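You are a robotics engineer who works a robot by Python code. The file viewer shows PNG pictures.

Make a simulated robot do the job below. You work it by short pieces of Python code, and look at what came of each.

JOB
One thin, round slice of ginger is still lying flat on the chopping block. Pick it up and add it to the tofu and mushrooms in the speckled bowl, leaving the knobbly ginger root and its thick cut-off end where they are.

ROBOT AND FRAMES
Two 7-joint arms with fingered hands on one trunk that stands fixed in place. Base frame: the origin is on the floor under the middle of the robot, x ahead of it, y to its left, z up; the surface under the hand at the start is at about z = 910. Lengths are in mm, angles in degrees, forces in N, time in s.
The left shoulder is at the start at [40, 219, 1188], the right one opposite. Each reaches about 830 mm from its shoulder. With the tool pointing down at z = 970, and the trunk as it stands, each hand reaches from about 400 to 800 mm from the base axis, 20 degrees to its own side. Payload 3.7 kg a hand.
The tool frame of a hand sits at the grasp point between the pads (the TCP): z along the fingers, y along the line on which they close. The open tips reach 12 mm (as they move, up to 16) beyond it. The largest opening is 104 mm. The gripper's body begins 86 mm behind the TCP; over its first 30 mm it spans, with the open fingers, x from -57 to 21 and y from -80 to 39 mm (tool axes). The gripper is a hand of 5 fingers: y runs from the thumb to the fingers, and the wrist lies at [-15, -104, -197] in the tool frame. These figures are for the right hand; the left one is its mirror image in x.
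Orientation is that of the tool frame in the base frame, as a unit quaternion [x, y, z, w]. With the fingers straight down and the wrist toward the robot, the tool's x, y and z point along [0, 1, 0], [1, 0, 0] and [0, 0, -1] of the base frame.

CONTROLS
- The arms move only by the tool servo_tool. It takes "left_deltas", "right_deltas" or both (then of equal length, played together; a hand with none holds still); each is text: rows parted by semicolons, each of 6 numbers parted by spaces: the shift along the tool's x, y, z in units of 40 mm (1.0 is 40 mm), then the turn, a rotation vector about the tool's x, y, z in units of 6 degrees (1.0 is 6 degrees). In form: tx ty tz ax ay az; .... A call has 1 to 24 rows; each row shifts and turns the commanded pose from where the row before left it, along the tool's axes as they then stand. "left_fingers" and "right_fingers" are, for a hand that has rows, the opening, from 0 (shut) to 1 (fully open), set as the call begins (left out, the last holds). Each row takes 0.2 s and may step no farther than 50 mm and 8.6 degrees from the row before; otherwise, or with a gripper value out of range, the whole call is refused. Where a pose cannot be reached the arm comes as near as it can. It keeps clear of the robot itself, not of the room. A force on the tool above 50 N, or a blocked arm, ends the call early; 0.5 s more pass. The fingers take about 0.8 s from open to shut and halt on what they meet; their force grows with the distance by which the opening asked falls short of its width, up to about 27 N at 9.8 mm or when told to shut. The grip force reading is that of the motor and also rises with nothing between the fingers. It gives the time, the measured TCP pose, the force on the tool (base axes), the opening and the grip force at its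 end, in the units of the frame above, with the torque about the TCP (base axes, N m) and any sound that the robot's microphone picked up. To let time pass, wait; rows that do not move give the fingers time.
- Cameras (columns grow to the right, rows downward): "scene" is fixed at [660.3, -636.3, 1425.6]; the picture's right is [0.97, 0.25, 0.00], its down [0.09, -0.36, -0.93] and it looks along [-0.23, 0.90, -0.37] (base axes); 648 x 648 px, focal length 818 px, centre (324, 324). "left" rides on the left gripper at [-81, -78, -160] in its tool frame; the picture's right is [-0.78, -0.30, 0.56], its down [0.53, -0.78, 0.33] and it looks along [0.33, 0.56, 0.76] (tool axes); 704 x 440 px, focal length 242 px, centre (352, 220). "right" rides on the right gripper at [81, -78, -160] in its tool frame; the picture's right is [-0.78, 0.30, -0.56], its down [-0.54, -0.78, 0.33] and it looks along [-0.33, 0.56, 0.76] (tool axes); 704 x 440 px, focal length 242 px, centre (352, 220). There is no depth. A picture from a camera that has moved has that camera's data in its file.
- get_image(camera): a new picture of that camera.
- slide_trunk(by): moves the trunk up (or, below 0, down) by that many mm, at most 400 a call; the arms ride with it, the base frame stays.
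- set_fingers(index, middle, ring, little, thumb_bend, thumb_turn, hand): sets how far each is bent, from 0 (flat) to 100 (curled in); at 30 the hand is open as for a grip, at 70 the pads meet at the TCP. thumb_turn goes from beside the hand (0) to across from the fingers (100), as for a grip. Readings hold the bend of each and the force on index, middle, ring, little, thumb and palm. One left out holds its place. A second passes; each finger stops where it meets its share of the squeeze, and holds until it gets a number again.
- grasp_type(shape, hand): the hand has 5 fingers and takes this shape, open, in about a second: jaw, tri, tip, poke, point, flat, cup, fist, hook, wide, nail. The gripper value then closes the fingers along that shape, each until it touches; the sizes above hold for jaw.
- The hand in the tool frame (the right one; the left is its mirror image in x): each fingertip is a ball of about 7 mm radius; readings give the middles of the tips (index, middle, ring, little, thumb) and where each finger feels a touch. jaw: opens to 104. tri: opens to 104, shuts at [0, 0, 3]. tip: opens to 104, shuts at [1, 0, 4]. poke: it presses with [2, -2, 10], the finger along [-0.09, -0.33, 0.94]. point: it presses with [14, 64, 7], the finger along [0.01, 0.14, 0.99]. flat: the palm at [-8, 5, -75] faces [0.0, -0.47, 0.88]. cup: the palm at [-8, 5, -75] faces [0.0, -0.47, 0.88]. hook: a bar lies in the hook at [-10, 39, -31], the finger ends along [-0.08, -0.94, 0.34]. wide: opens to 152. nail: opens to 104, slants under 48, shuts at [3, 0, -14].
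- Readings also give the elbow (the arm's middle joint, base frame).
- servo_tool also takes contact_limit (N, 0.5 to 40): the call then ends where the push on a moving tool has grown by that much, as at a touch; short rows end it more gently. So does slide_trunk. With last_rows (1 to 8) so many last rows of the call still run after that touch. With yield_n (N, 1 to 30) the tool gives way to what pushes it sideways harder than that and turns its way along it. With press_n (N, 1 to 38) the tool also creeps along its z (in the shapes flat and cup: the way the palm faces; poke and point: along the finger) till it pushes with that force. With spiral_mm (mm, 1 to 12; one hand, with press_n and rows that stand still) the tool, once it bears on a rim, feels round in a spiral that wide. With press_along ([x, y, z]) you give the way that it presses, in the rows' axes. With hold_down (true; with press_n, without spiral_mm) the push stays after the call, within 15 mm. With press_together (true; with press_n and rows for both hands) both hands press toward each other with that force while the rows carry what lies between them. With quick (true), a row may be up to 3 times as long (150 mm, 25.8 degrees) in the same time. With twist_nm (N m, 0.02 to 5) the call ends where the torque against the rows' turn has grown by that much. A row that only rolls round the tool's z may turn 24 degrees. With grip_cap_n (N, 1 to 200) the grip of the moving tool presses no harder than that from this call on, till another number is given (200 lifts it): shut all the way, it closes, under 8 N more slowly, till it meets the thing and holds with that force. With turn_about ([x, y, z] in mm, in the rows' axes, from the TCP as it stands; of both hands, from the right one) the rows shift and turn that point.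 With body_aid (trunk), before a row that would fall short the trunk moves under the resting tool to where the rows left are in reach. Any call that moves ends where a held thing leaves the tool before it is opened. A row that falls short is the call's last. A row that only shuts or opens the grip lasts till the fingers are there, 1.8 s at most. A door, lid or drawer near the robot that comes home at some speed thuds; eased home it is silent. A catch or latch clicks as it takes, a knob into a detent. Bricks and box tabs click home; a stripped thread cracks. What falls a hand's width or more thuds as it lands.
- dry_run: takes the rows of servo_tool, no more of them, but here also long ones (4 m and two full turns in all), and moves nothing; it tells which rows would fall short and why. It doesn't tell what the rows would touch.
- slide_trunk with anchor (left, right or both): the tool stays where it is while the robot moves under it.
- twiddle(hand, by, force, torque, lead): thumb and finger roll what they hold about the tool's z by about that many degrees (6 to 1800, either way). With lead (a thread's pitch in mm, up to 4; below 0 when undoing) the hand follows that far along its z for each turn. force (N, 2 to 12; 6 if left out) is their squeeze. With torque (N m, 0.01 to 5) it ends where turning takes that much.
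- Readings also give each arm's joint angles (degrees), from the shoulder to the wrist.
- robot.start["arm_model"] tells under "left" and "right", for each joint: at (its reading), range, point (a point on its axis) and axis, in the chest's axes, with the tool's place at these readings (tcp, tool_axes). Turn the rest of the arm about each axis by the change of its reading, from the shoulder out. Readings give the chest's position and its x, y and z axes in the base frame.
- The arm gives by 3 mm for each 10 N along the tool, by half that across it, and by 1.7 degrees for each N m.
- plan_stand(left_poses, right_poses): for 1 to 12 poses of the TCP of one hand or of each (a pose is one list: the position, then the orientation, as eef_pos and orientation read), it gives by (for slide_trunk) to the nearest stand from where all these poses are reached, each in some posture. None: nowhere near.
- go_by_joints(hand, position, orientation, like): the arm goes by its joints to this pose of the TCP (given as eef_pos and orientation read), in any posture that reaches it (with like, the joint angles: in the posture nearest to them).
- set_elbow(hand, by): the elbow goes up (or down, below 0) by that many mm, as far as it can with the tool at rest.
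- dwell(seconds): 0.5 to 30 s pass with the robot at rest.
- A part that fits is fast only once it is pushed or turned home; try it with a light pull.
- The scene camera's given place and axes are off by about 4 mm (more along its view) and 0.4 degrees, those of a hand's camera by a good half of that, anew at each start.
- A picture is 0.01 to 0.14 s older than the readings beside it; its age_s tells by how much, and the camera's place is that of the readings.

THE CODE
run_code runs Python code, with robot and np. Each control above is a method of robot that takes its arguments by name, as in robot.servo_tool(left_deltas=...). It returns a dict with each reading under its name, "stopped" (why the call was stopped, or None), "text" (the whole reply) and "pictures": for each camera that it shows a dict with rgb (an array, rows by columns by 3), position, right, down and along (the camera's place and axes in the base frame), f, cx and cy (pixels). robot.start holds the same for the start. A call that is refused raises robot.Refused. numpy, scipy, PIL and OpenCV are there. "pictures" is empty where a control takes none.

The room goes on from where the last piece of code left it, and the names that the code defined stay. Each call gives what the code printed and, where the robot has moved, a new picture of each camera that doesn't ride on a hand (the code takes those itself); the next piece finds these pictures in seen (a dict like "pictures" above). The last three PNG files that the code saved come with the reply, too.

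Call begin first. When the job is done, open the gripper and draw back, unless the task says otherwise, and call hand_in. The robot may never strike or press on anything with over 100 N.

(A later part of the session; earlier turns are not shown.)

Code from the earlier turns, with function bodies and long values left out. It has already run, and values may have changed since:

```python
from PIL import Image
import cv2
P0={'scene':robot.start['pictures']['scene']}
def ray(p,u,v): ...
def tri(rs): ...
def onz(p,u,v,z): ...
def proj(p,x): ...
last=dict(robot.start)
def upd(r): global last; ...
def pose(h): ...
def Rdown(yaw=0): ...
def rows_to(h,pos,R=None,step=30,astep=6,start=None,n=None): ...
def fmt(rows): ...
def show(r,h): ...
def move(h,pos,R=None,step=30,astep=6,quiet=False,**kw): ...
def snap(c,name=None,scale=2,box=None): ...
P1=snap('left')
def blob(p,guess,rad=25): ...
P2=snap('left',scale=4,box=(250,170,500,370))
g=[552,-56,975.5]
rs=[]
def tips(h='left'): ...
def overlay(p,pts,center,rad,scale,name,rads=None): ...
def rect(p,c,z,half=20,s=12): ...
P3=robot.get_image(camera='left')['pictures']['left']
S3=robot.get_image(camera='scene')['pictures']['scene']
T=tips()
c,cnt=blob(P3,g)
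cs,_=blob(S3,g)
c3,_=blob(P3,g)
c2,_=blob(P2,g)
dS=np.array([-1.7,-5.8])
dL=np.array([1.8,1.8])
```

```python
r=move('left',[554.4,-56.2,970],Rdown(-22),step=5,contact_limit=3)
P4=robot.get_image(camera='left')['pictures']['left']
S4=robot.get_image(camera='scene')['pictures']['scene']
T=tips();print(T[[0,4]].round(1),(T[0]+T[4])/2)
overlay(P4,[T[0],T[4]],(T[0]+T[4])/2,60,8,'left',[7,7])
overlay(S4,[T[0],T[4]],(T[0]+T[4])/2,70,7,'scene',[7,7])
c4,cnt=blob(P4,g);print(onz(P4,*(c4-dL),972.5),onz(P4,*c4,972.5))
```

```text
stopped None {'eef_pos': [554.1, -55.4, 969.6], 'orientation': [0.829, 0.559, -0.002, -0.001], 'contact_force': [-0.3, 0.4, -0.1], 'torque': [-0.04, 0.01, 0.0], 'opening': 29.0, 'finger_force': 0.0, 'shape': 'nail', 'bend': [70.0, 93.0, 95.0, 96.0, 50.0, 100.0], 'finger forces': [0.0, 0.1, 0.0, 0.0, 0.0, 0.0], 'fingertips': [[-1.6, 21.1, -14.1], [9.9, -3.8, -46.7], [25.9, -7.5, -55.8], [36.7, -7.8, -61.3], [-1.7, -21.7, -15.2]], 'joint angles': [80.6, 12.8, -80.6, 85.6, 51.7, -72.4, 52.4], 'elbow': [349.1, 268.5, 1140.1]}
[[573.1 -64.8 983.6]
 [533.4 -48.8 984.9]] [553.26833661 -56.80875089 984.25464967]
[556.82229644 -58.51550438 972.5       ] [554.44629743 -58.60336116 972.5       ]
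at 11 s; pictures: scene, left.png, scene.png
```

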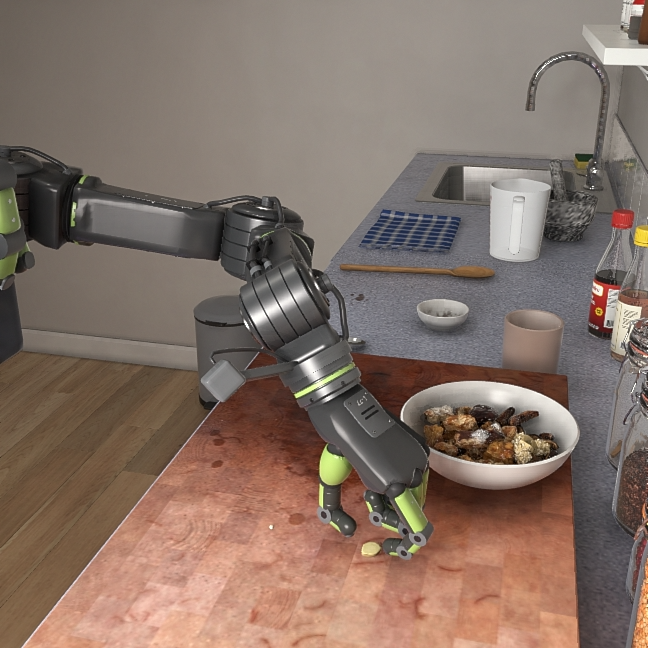

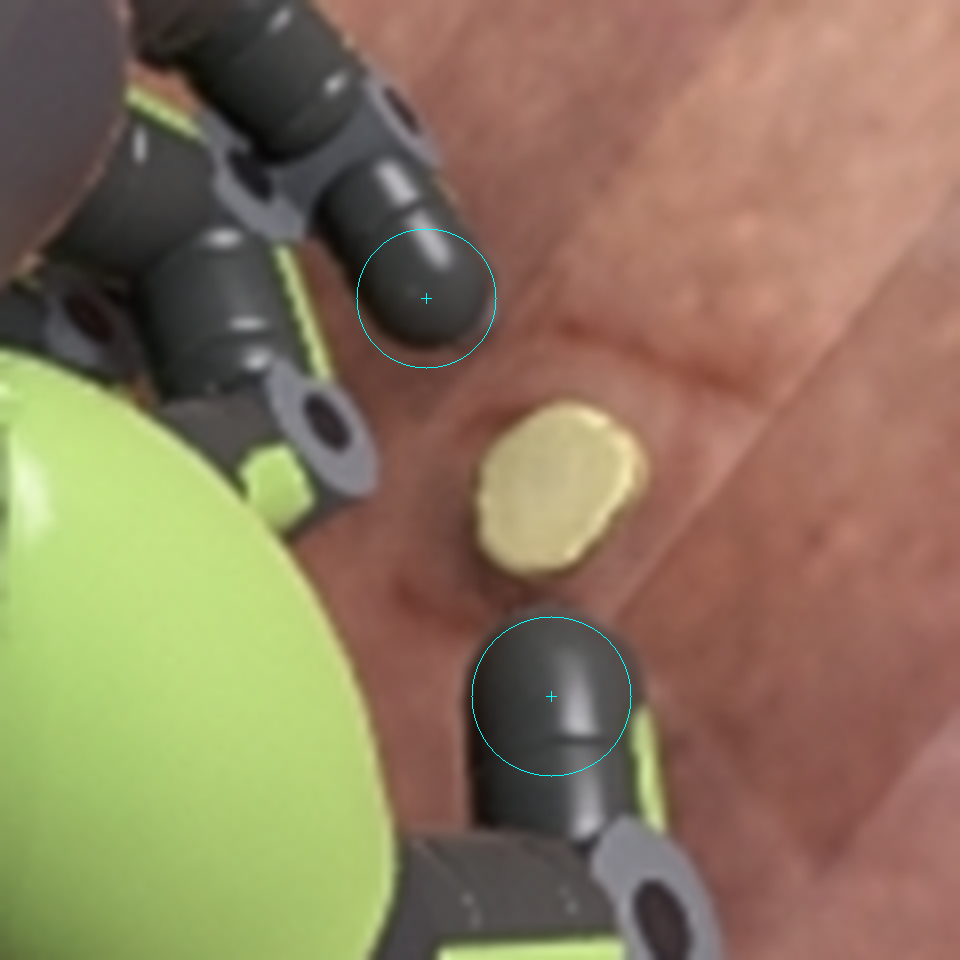

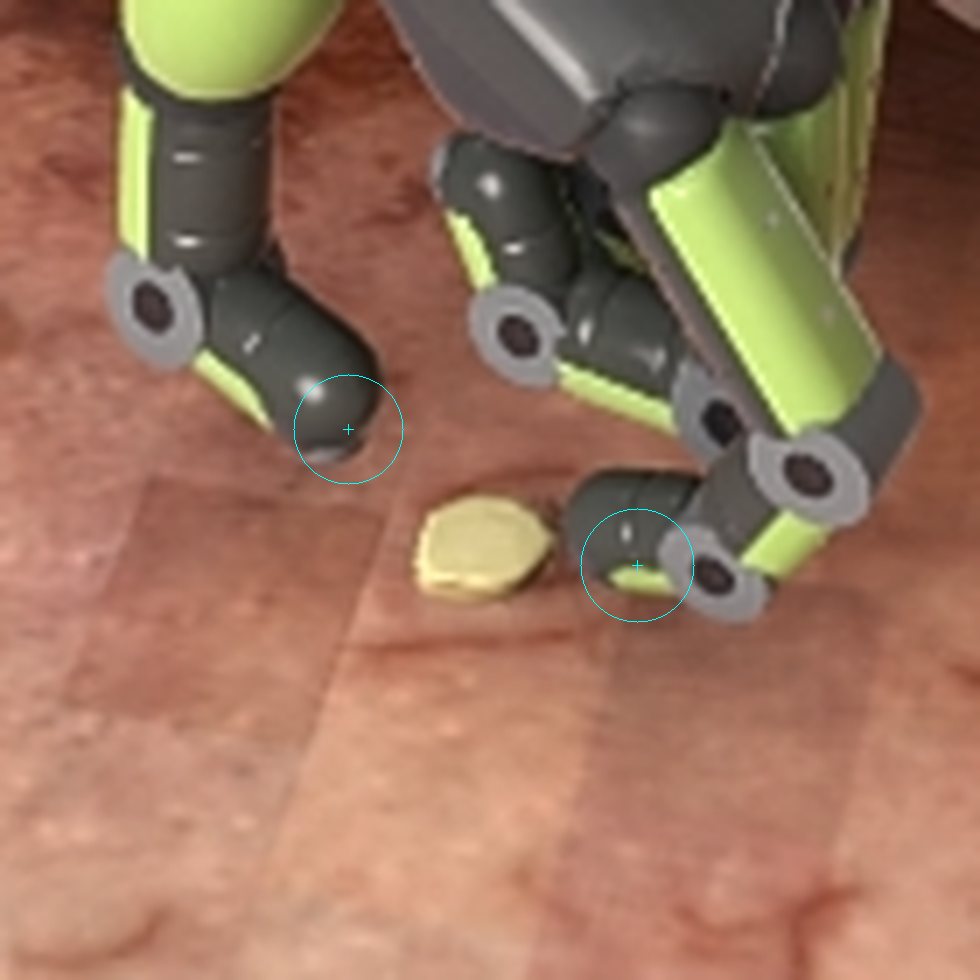

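```python
r=move('left',[554.6,-56.6,968],Rdown(-22),step=5,contact_limit=3)
r=upd(robot.servo_tool(left_deltas=fmt([[0]*6]*6),press_n=3));show(r,'left');print(r['text'][:300])
P5=robot.get_image(camera='left')['pictures']['left']
S5=robot.get_image(camera='scene')['pictures']['scene']
T=tips();print(T[[0,4]].round(1),(T[0]+T[4])/2)
overlay(P5,[T[0],T[4]],(T[0]+T[4])/2,60,8,'left',[7,7])
overlay(S5,[T[0],T[4]],(T[0]+T[4])/2,70,7,'scene',[7,7])
c5,cnt=blob(P5,g);print(onz(P5,*c5,972.5))
```

```text
stopped None {'eef_pos': [554.8, -55.4, 968.8], 'orientation': [0.829, 0.559, 0.002, 0.001], 'contact_force': [-0.4, -0.7, 0.3], 'torque': [-0.02, 0.03, -0.02], 'opening': 29.0, 'finger_force': 0.1, 'shape': 'nail', 'bend': [70.0, 93.0, 95.0, 96.0, 50.0, 100.0], 'finger forces': [0.0, 0.0, 0.0, 0.0, 0.1, 0.0], 'fingertips': [[-1.6, 21.1, -14.1], [9.9, -3.8, -46.7], [25.9, -7.5, -55.8], [36.7, -7.8, -61.3], [-1.7, -21.7, -15.2]], 'joint angles': [80.5, 12.6, -80.8, 85.7, 51.0, -72.4, 52.7], 'elbow': [350.6, 270.9, 1140.7]}
stopped None {'eef_pos': [554.8, -56.5, 961.8], 'orientation': [0.829, 0.559, 0.002, 0.001], 'contact_force': [-0.5, -0.1, 2.6], 'mean force': [0.03, -0.16, 0.23], 'torque': [0.0, 0.02, -0.01], 'opening': 29.1, 'finger_force': 0.0, 'shape': 'nail', 'bend': [71.0, 93.0, 95.0, 96.0, 50.0, 100.0], 'finger forces': [1.0, 0.1, 0.0, 0.1, 0.7, 0.0], 'fingertips': [[-1.6, 21.1, -14.1], [9.9, -3.8, -46.7], [25.9, -7.5, -55.8], [36.7, -7.8, -61.3], [-1.7, -21.7, -15.2]], 'touch': [[-6.0, 18.4, -7.3], None, None, None, [-1.8, -22.3, -7.0]], 'joint angles': [79.8, 12.5, -81.2, 85.4, 50.3, -71.7, 52.8], 'elbow': [349.8, 270.2, 1135.5]}
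clock: 12.6
left_eef_pos: [554.8, -56.5, 961.8]
left_orientation: [0.829, 0.559, 0.002, 0.001]
left_contact_force: [-0.5, -0.1, 2.6]
left_mean force: [0.03, -0.16, 0.23]
left_torque: [0.0, 0.02, -0.01]
left_opening: 29.1
left_finger_force: 0.0
left_shape: nail
left_bend: [71.0, 93.0, 95.0, 96.0, 50.
[[573.7 -65.9 976. ]
 [534.  -50.  976.9]] [553.83838493 -57.92569091 976.44505725]
[552.66484964 -57.50813686 972.5       ]
at 13 s; pictures: scene, left.png, scene.png
```

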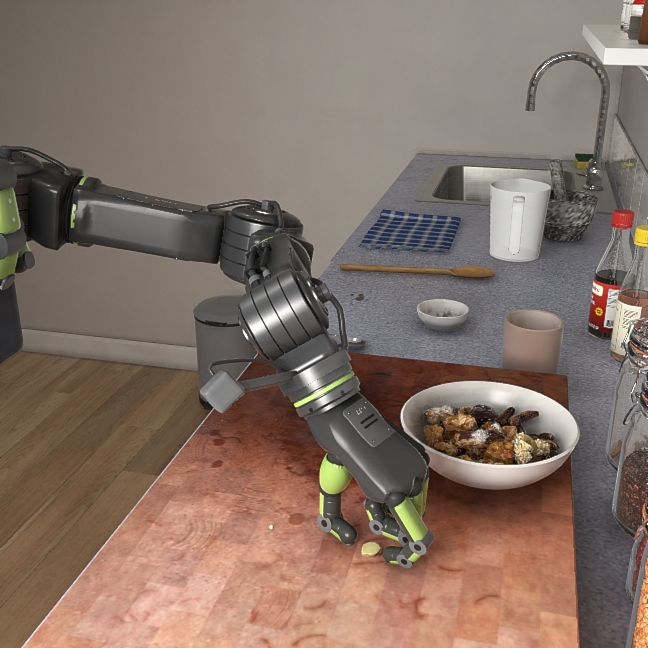

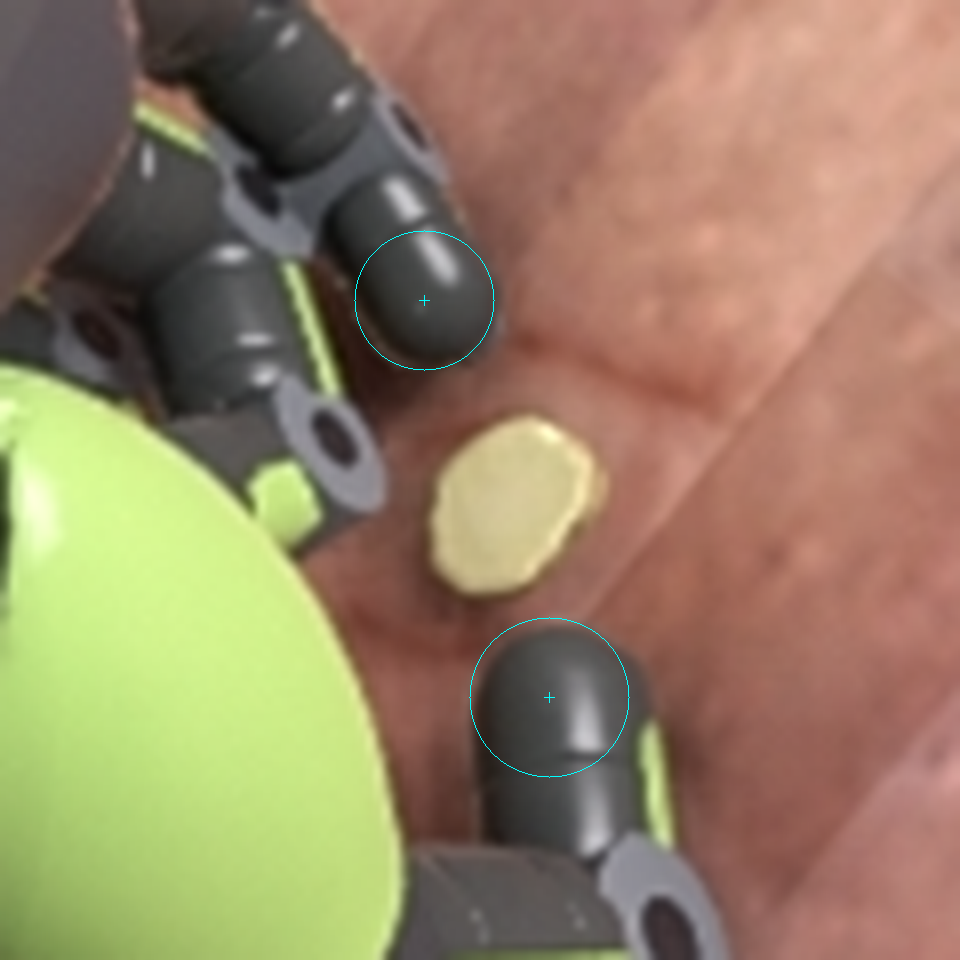

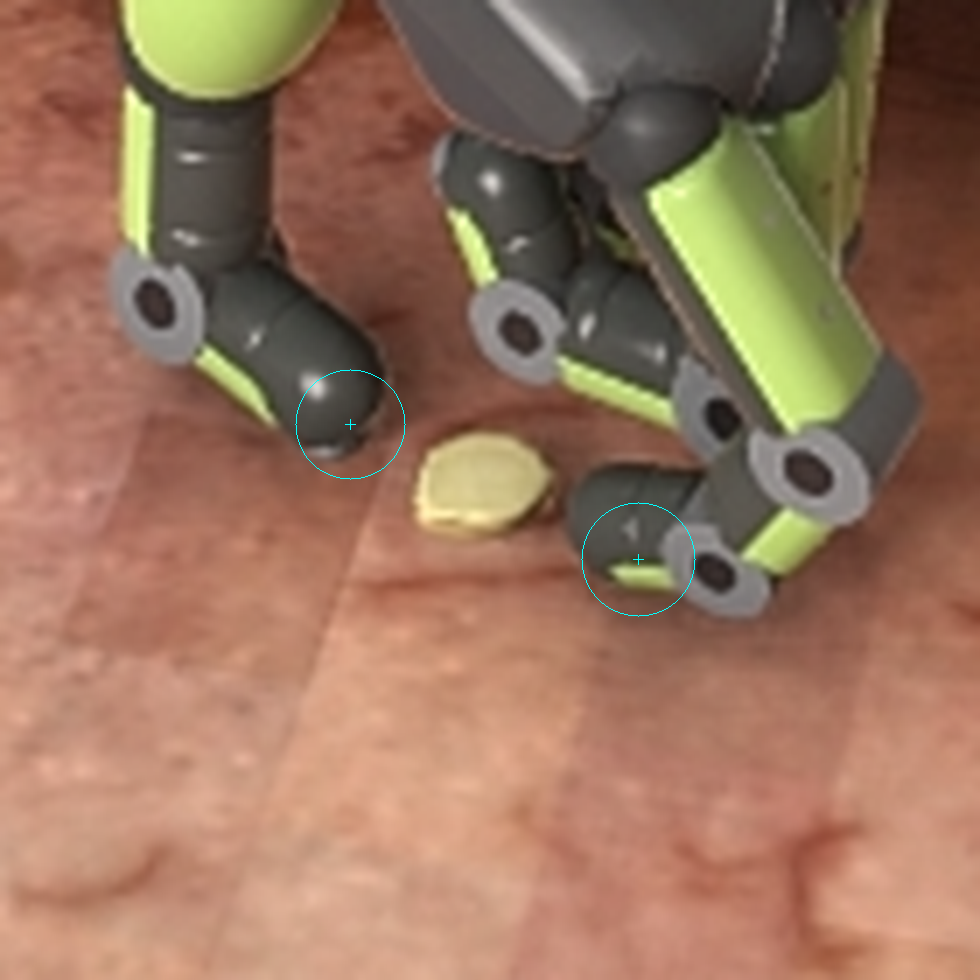

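```python
r=upd(robot.servo_tool(left_deltas=fmt([[0]*6]*8),left_fingers=0,grip_cap_n=5,press_n=3));show(r,'left')
def look():
    global PL,PS
    PL=robot.get_image(camera='left')['pictures']['left']
    PS=robot.get_image(camera='scene')['pictures']['scene']
    T=tips();print(T[[0,4]].round(1),(T[0]+T[4])/2)
    overlay(PL,[],(T[0]+T[4])/2,60,8,'left')
    overlay(PS,[],(T[0]+T[4])/2,70,7,'scene')
look()
```

```text
stopped None {'eef_pos': [554.6, -56.0, 961.9], 'orientation': [0.829, 0.559, 0.002, 0.002], 'contact_force': [0.5, 1.3, 3.7], 'mean force': [0.21, 0.2, 3.15], 'torque': [-0.03, -0.02, 0.0], 'opening': 10.5, 'finger_force': 4.9, 'shape': 'nail', 'bend': [74.0, 99.0, 100.0, 100.0, 50.0, 100.0], 'finger forces': [8.7, 0.0, 0.0, 0.0, 6.3, 0.0], 'fingertips': [[-4.5, 12.2, -13.7], [8.8, -2.8, -56.7], [24.6, -5.4, -62.9], [36.2, -6.9, -68.6], [-3.4, -15.2, -14.4]], 'touch': [[-2.3, 8.7, -6.4], None, None, None, [-2.0, -8.5, -7.8]], 'joint angles': [79.7, 12.6, -81.1, 85.5, 50.2, -71.7, 52.9], 'elbow': [349.8, 270.2, 1135.5]}
[[564.1 -64.7 975.7]
 [539.2 -53.4 976.2]] [551.65067508 -59.08449731 975.93717774]
at 15 s; pictures: scene, left.png, scene.png
```

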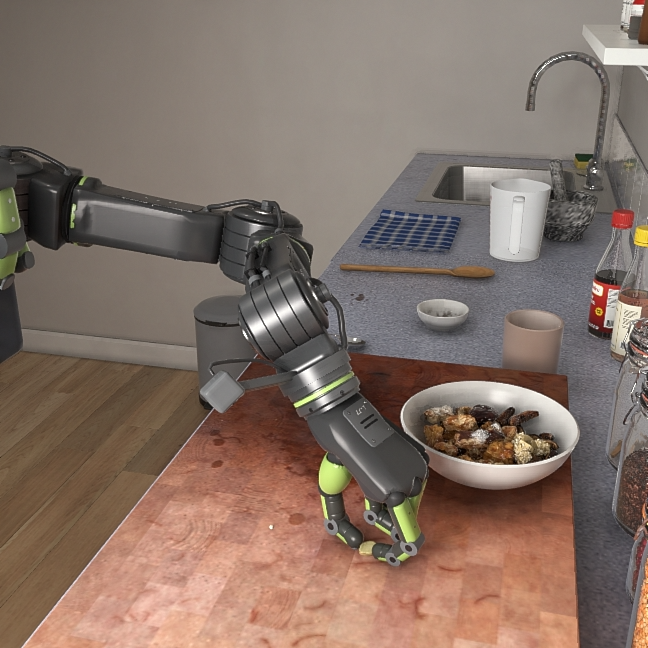

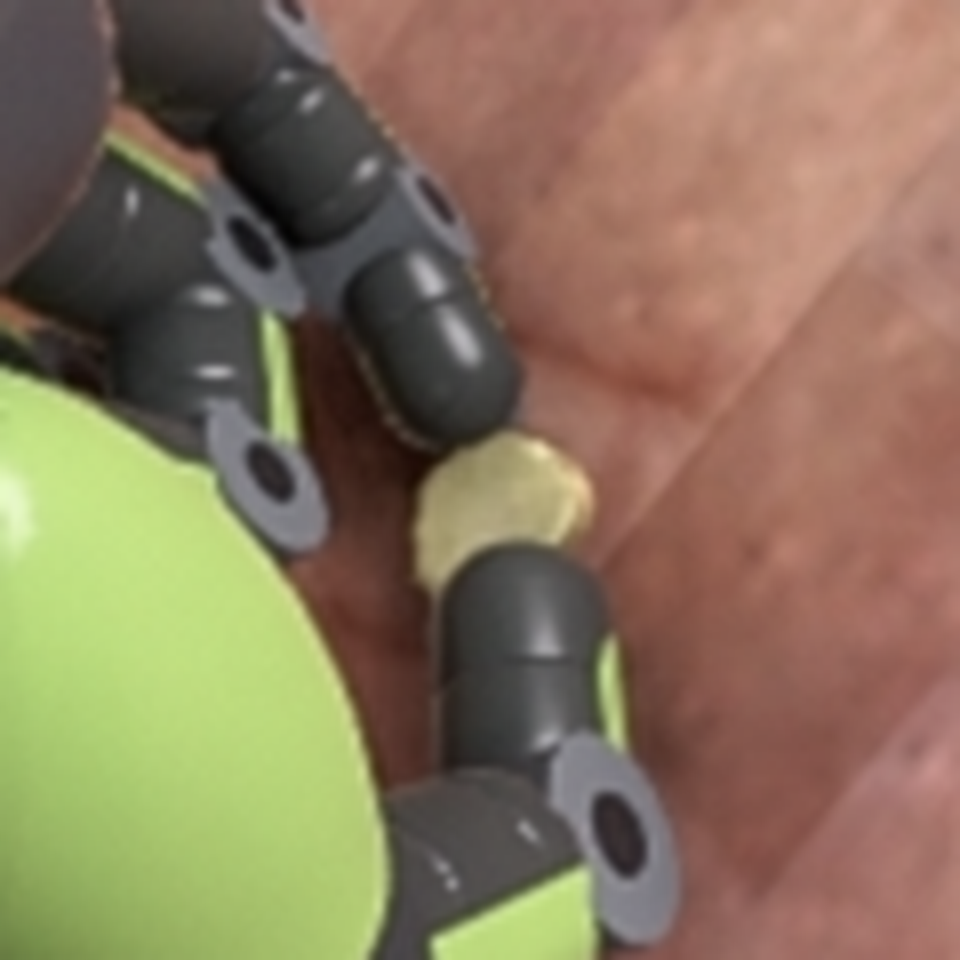

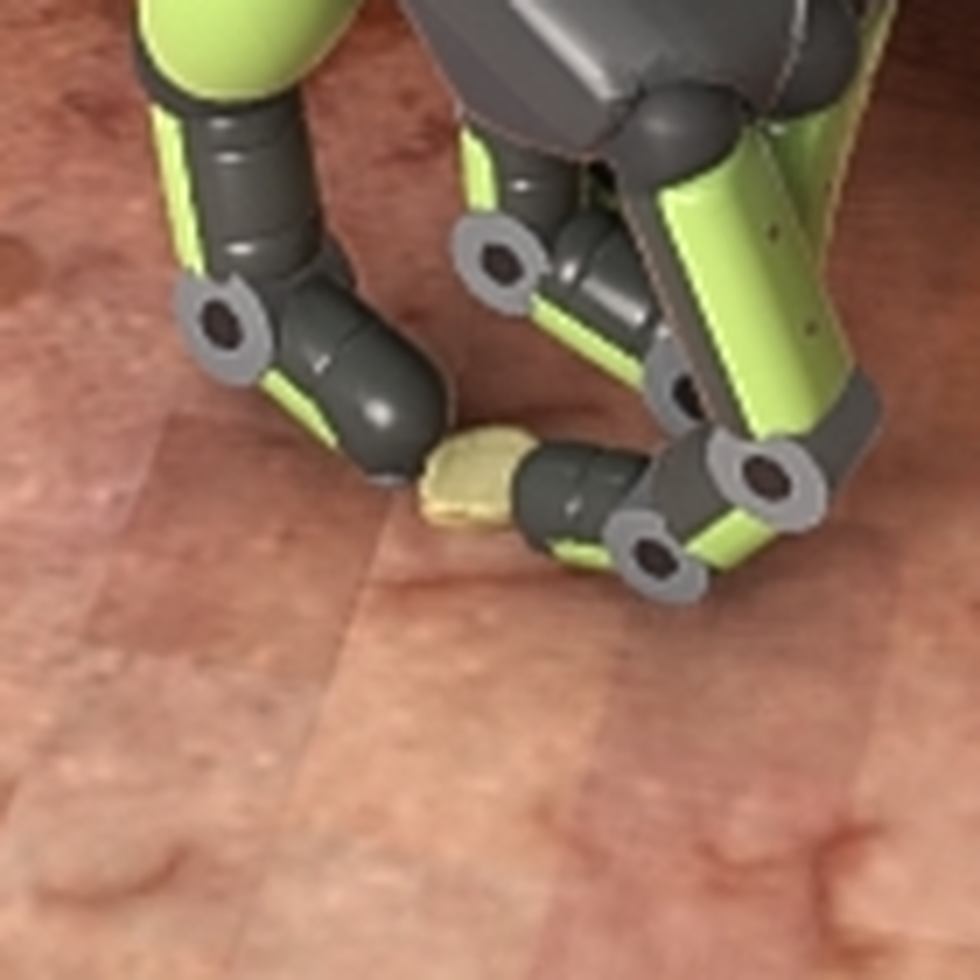

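```python
r=upd(robot.servo_tool(left_deltas=fmt([[0,0,-0.1,0,0,0]]*2+[[0,0,-0.2,0,0,0]]+[[0]*6]*2)));show(r,'left')
look()
```

```text
stopped None {'eef_pos': [554.4, -57.4, 976.9], 'orientation': [0.829, 0.559, 0.001, 0.001], 'contact_force': [0.2, -0.5, 0.6], 'mean force': [-0.01, 0.36, -0.08], 'torque': [-0.01, 0.03, -0.02], 'opening': 10.0, 'finger_force': 2.7, 'shape': 'nail', 'bend': [74.0, 98.0, 100.0, 100.0, 50.0, 100.0], 'finger forces': [3.6, 0.0, 0.0, 0.0, 3.8, 0.1], 'fingertips': [[-3.0, 11.3, -12.9], [8.9, -4.4, -54.0], [25.4, -6.3, -61.6], [35.9, -5.8, -67.5], [-2.4, -15.1, -14.9]], 'touch': [[-0.5, 5.5, -8.4], None, None, None, [0.0, -10.5, -8.0]], 'joint angles': [80.9, 12.6, -80.1, 85.7, 51.6, -73.1, 52.2], 'elbow': [352.8, 267.4, 1140.7]}
[[563.7 -64.4 989.8]
 [539.5 -54.  991.8]] [551.58782744 -59.18336701 990.79321013]
at 16 s; pictures: scene, left.png, scene.png
```

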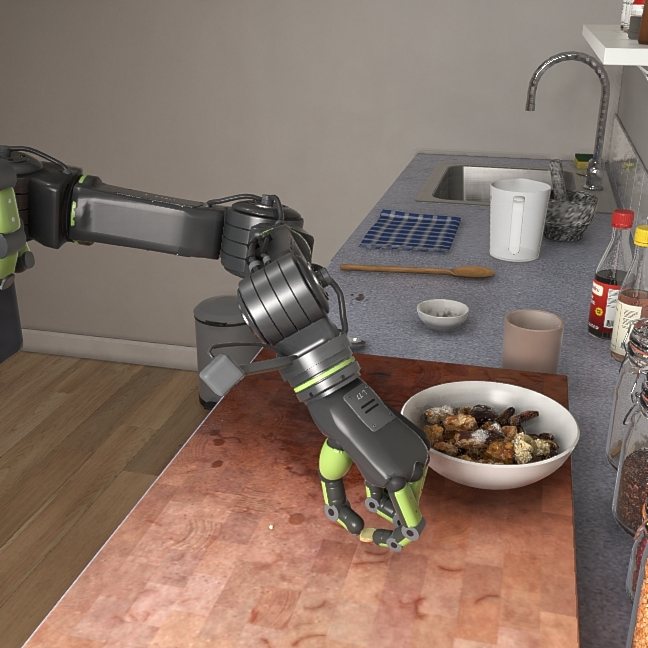

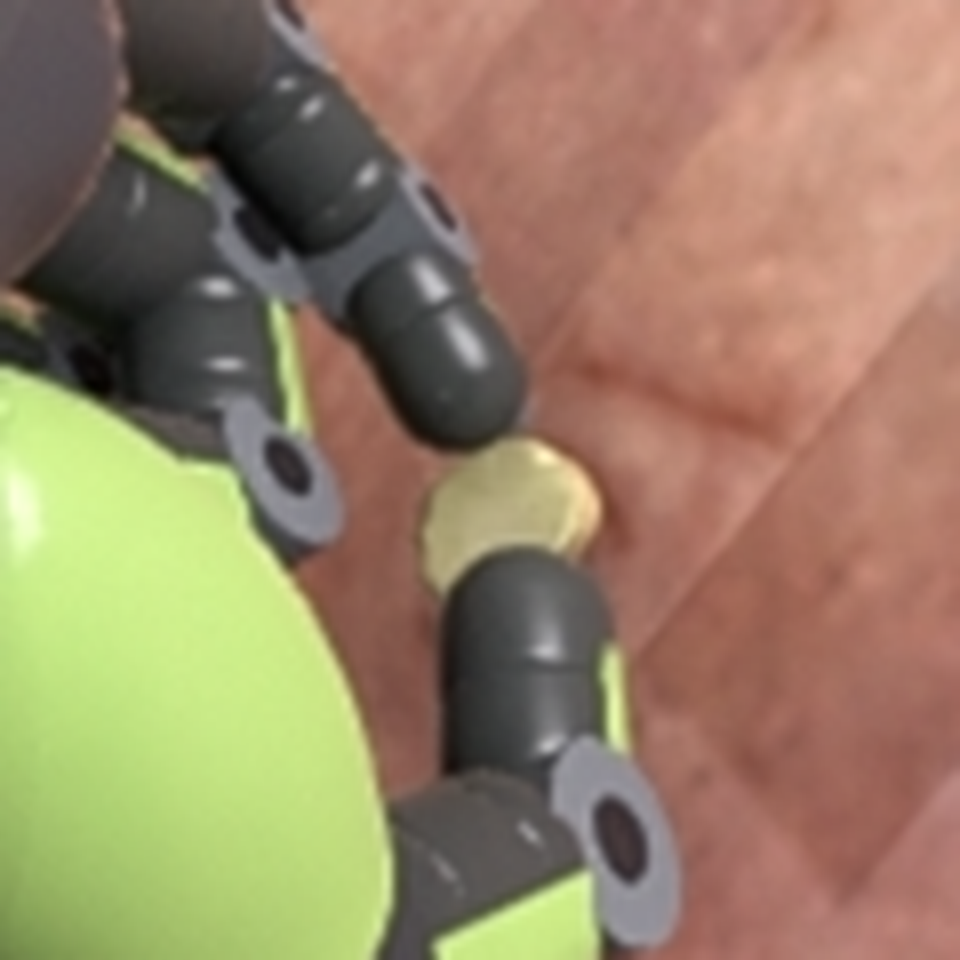

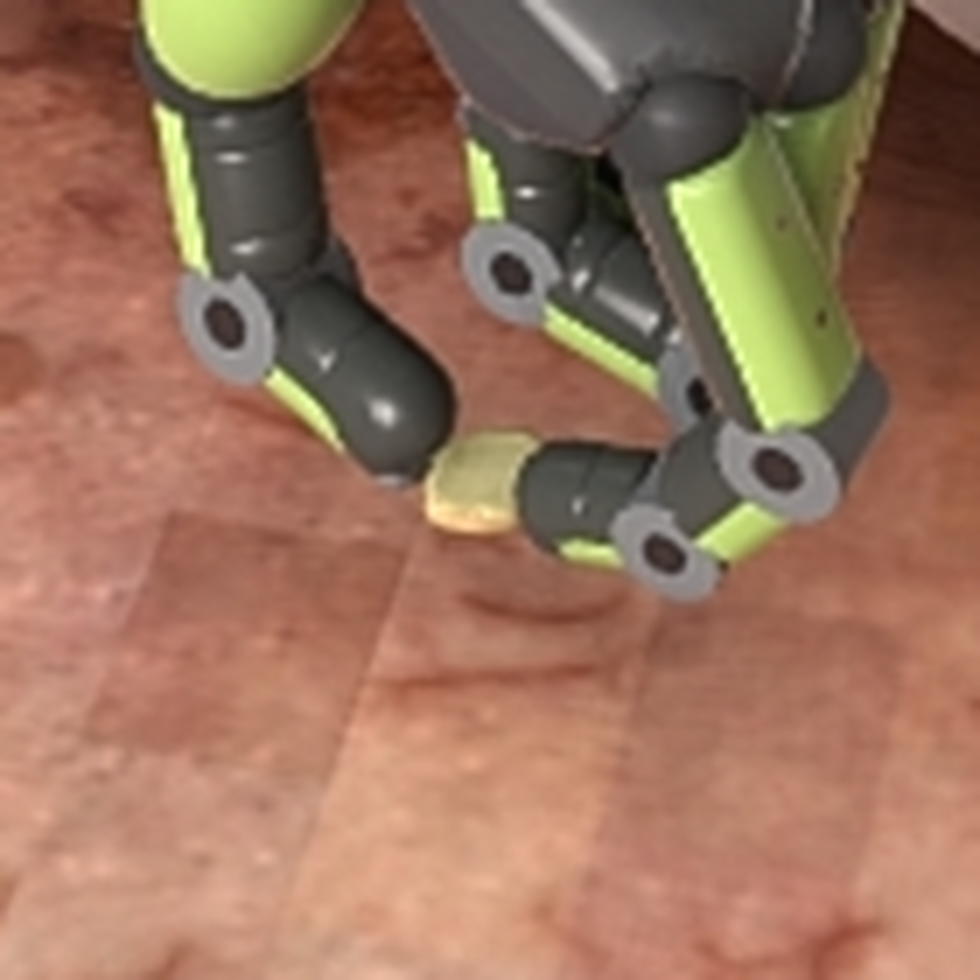

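```python
from scipy.optimize import least_squares
obs=[(P0['scene'],[(400.7,415),(475,380.8),(580,432.5),(505,467.5),(425,388.5),(540,391),(440,455),(555,460)],dS),
     (P0['left'],[(410,187),(480,123.5),(533,163),(460,224.5),(430,144),(515,201)],np.zeros(2)),
     (P0['right'],[(180,102),(211,79),(274,130),(240,155)],np.zeros(2))]
def res(x):
    o=[]
    for p,pts,d in obs:
        for q in pts:
            w=onz(p,*(np.array(q)-d),x[2]);o.append(np.linalg.norm(w[:2]-x[:2])-x[3])
    return o
s=least_squares(res,[635,105,1025,90]);print(s.x,np.round(s.fun,1))
B=s.x
circ=[np.array([B[0]+B[3]*np.cos(a),B[1]+B[3]*np.sin(a),B[2]]) for a in np.linspace(0,2*np.pi,24,endpoint=False)]
overlay(P0['left'],circ+[np.array([B[0],B[1],1010])],B[:3],75,7,'b1')
overlay(P0['scene'],circ+[np.array([B[0],B[1],1010])],B[:3],100,5,'b2')
overlay(P0['right'],circ+[np.array([B[0],B[1],1010])],B[:3],60,8,'b3')
```

```text
[ 639.62627764  103.4158973  1024.68649027   88.41118149] [-1.7 -0.7  0.3 -0.5 -0.4  4.3 -1.   0.6 -0.  -1.7 -1.  -0.2 -1.5 -1.7
 -0.6 -1.1  0.3  6.6]
at 16 s; pictures: b1.png, b2.png, b3.png
```

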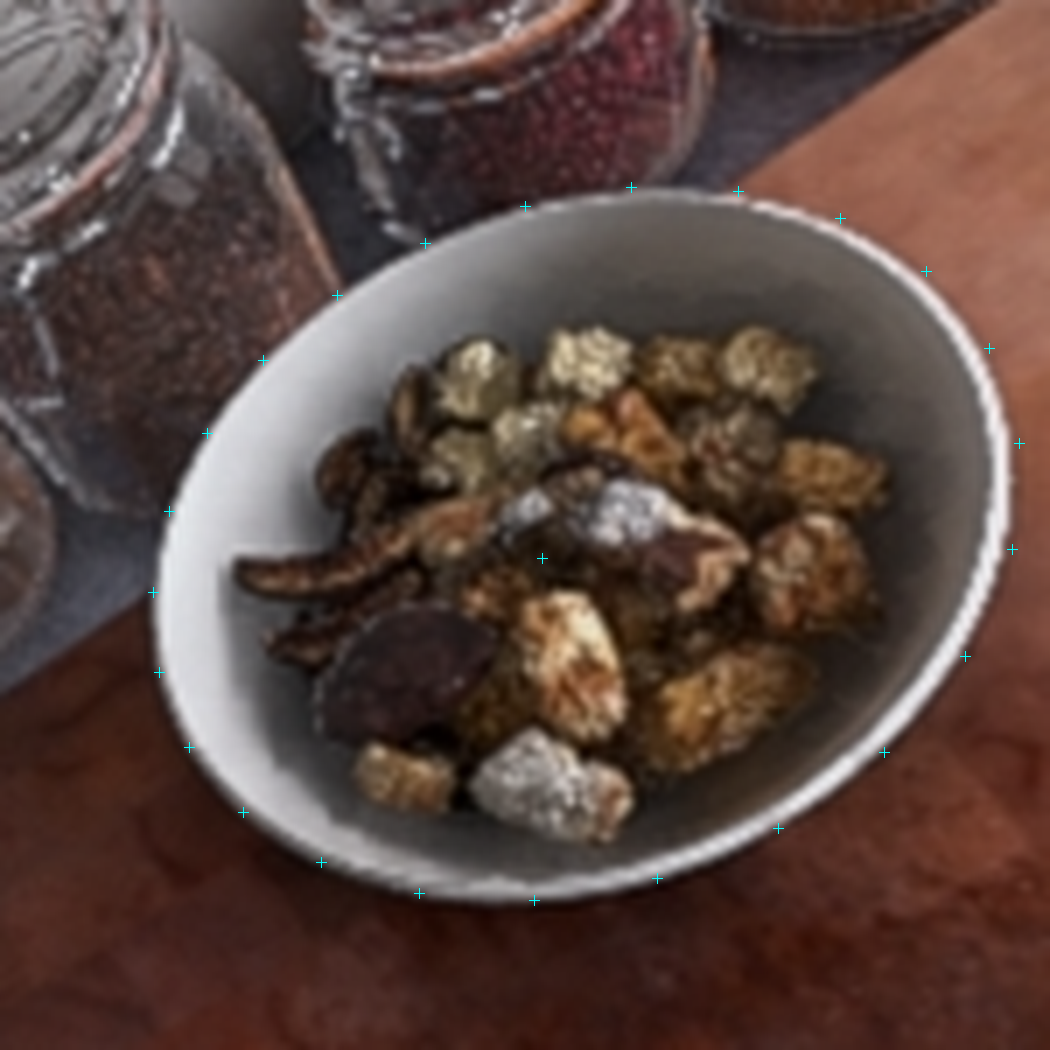

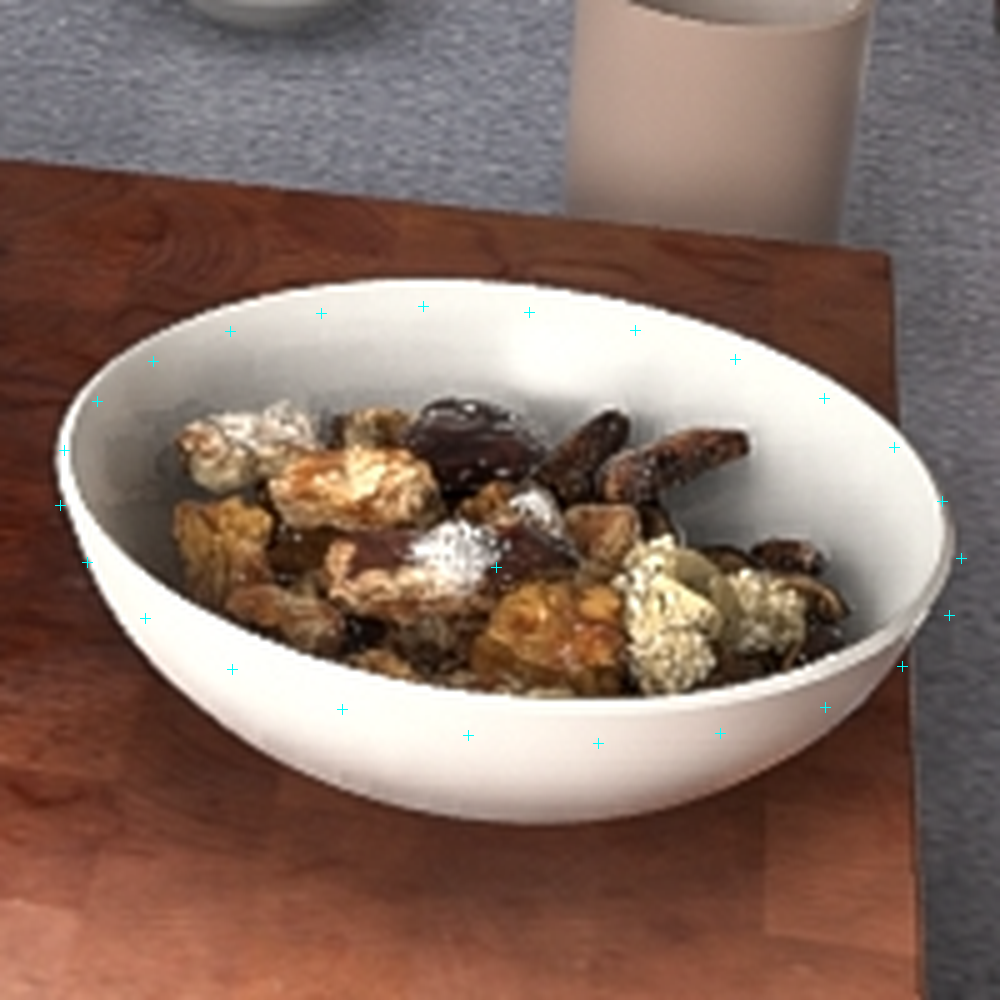

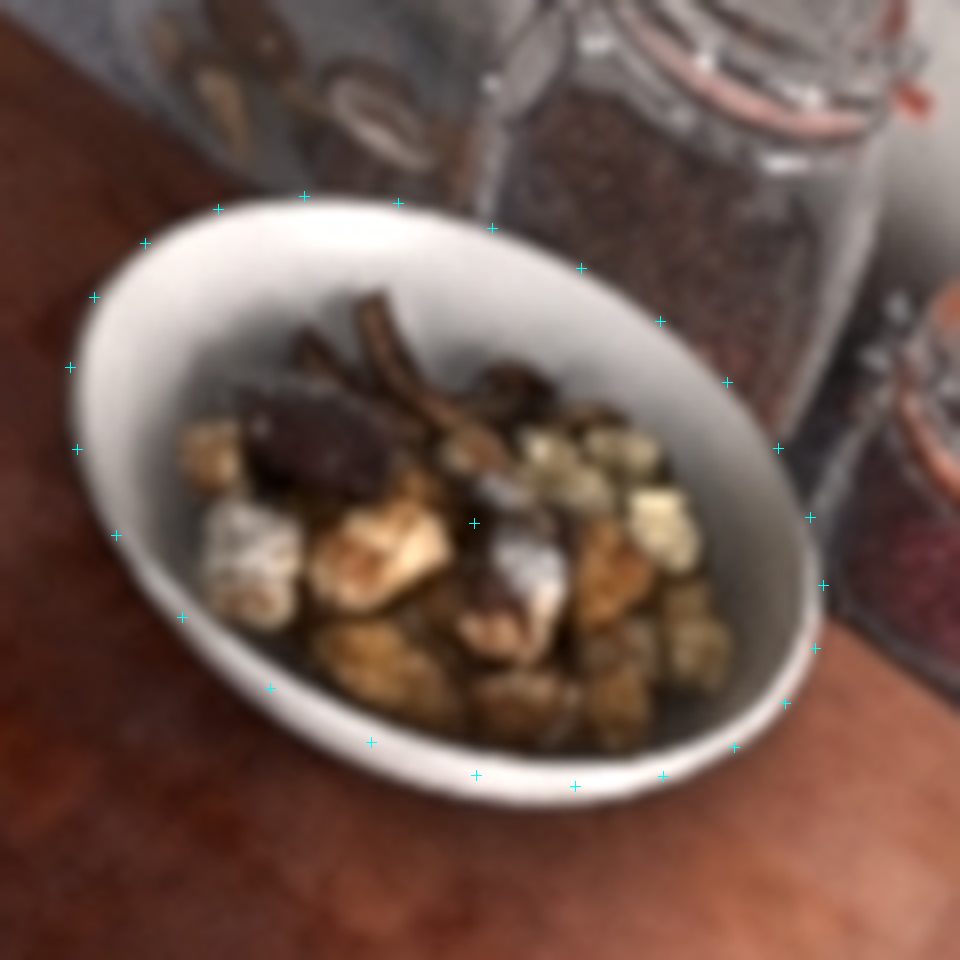

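```python
def unz(p,rad,s,q):
    u,v=proj(p,B[:3]);return np.array([int(u)-rad,int(v)-rad])+np.array(q)/s
for n,a,b,c in [('shiny',(625,510),(455,555),(525,570)),('orange',(575,660),(355,478),(385,555)),('dark',(405,675),(470,435),(320,440)),('pale',(588,360),(670,640),(663,525)),('tan',(455,530),(605,530),(475,455)),('or2',(495,590),(490,497),(420,490))]:
    print(n,tri([ray(P0['left'],*unz(P0['left'],75,7,a)),ray(P0['scene'],*(unz(P0['scene'],100,5,b)-dS)),ray(P0['right'],*unz(P0['right'],60,8,c))]))
Image.fromarray(P0['scene']['rgb']).crop((400,140,648,380)).resize((992,960),Image.LANCZOS).save('others.png')
st=pose('left')
rows=rows_to('left',[554,-57,1065],Rdown(-22),step=40)+rows_to('left',[638,104,1065],Rdown(-22),step=40,start=(np.array([554,-57,1065.]),Rdown(-22)))+[[0,0,1.2,0,0,0]]
print(robot.dry_run(left_deltas=fmt(rows))['text'])
```

```text
shiny (array([ 634.0702555 ,   85.47371191, 1015.29923946]), [1.3, 0.1, 1.4])
orange (array([ 611.15849547,  111.62238404, 1014.4946488 ]), [0.6, 1.1, 0.9])
dark (array([ 632.41715708,  141.91139324, 1011.27696532]), [0.5, 1.2, 1.2])
pale (array([ 676.59021565,   69.50230979, 1012.35089706]), [0.4, 0.5, 0.5])
tan (array([ 661.23672717,  115.00305878, 1008.06515362]), [1.2, 1.3, 0.8])
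or2 (array([ 638.13357678,  116.61050193, 1011.63033882]), [0.9, 1.0, 1.3])
every row is in reach
left fingertips at the last pose, as now bent (base frame): [[647.0, 98.0, 1031.0], [638.0, 115.0, 1072.0], [642.0, 130.0, 1080.0], [646.0, 140.0, 1086.0], [623.0, 109.0, 1033.0]]
at 16 s; pictures: scene, others.png
```

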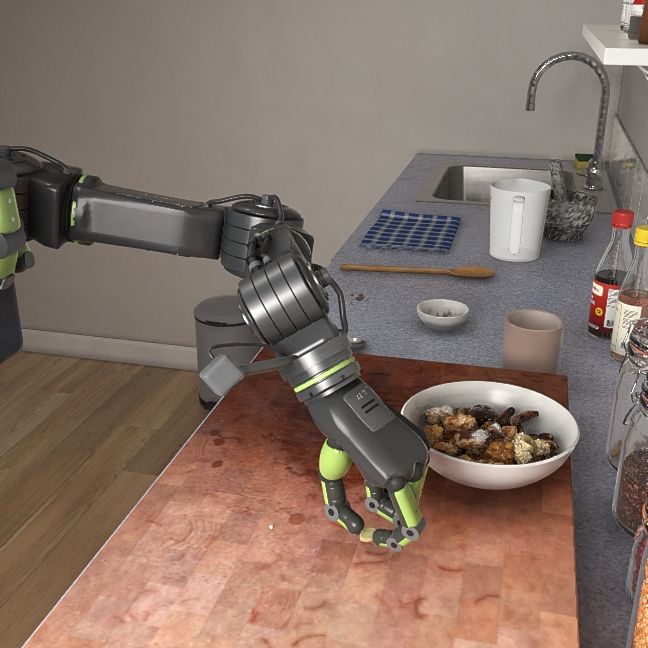

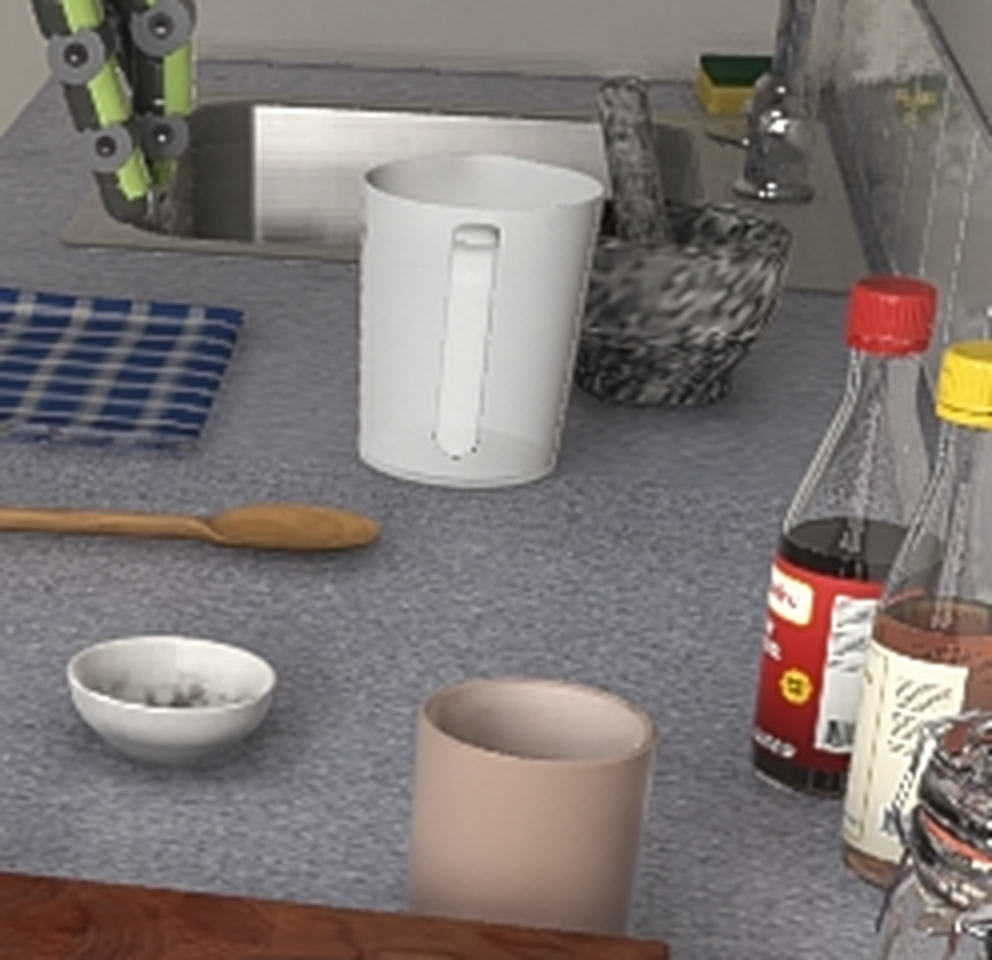

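```python
r=move('left',[554,-57,1050],Rdown(-22),step=8)
assert not r['stopped'] and r['left_opening']>7
r=move('left',[641,104,1050],Rdown(-22),step=8)
look()
```

```text
stopped None {'eef_pos': [554.1, -57.5, 1051.2], 'orientation': [0.829, 0.559, 0.001, 0.001], 'contact_force': [0.1, -0.3, -0.9], 'torque': [-0.04, 0.0, 0.0], 'opening': 10.0, 'finger_force': 2.6, 'shape': 'nail', 'bend': [74.0, 98.0, 99.0, 100.0, 50.0, 100.0], 'finger forces': [3.4, 0.0, 0.1, 0.0, 3.5, 0.0], 'fingertips': [[-3.0, 11.3, -12.9], [8.9, -4.4, -54.0], [25.4, -6.3, -61.6], [36.6, -5.4, -67.1], [-2.4, -15.1, -14.9]], 'touch': [[0.0, 6.2, -7.3], None, None, None, [-0.2, -9.8, -7.9]], 'joint angles': [87.3, 11.4, -74.9, 84.6, 57.5, -79.6, 49.3], 'elbow': [354.4, 263.4, 1179.7]}
stopped None {'eef_pos': [644.2, 104.2, 1047.6], 'orientation': [0.829, 0.559, 0.0, -0.002], 'contact_force': [0.3, 0.6, 0.0], 'torque': [0.02, 0.0, -0.01], 'opening': 10.0, 'finger_force': 3.1, 'shape': 'nail', 'bend': [74.0, 98.0, 99.0, 100.0, 50.0, 100.0], 'finger forces': [3.4, 0.1, 0.1, 0.0, 3.5, 0.0], 'fingertips': [[-3.0, 11.3, -12.9], [8.9, -4.4, -54.0], [25.4, -6.3, -61.6], [36.6, -5.4, -67.1], [-2.4, -15.1, -14.9]], 'touch': [[0.5, 6.0, -7.5], None, None, None, [-0.3, -9.7, -7.7]], 'joint angles': [85.7, 26.3, -71.0, 72.7, 66.7, -70.7, 23.0], 'elbow': [331.5, 343.5, 1171.4]}
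[[ 653.6   97.1 1060.5]
 [ 629.3  107.6 1062.5]] [ 641.45750436  102.36302127 1061.50015204]
at 23 s; pictures: scene, left.png, scene.png
```

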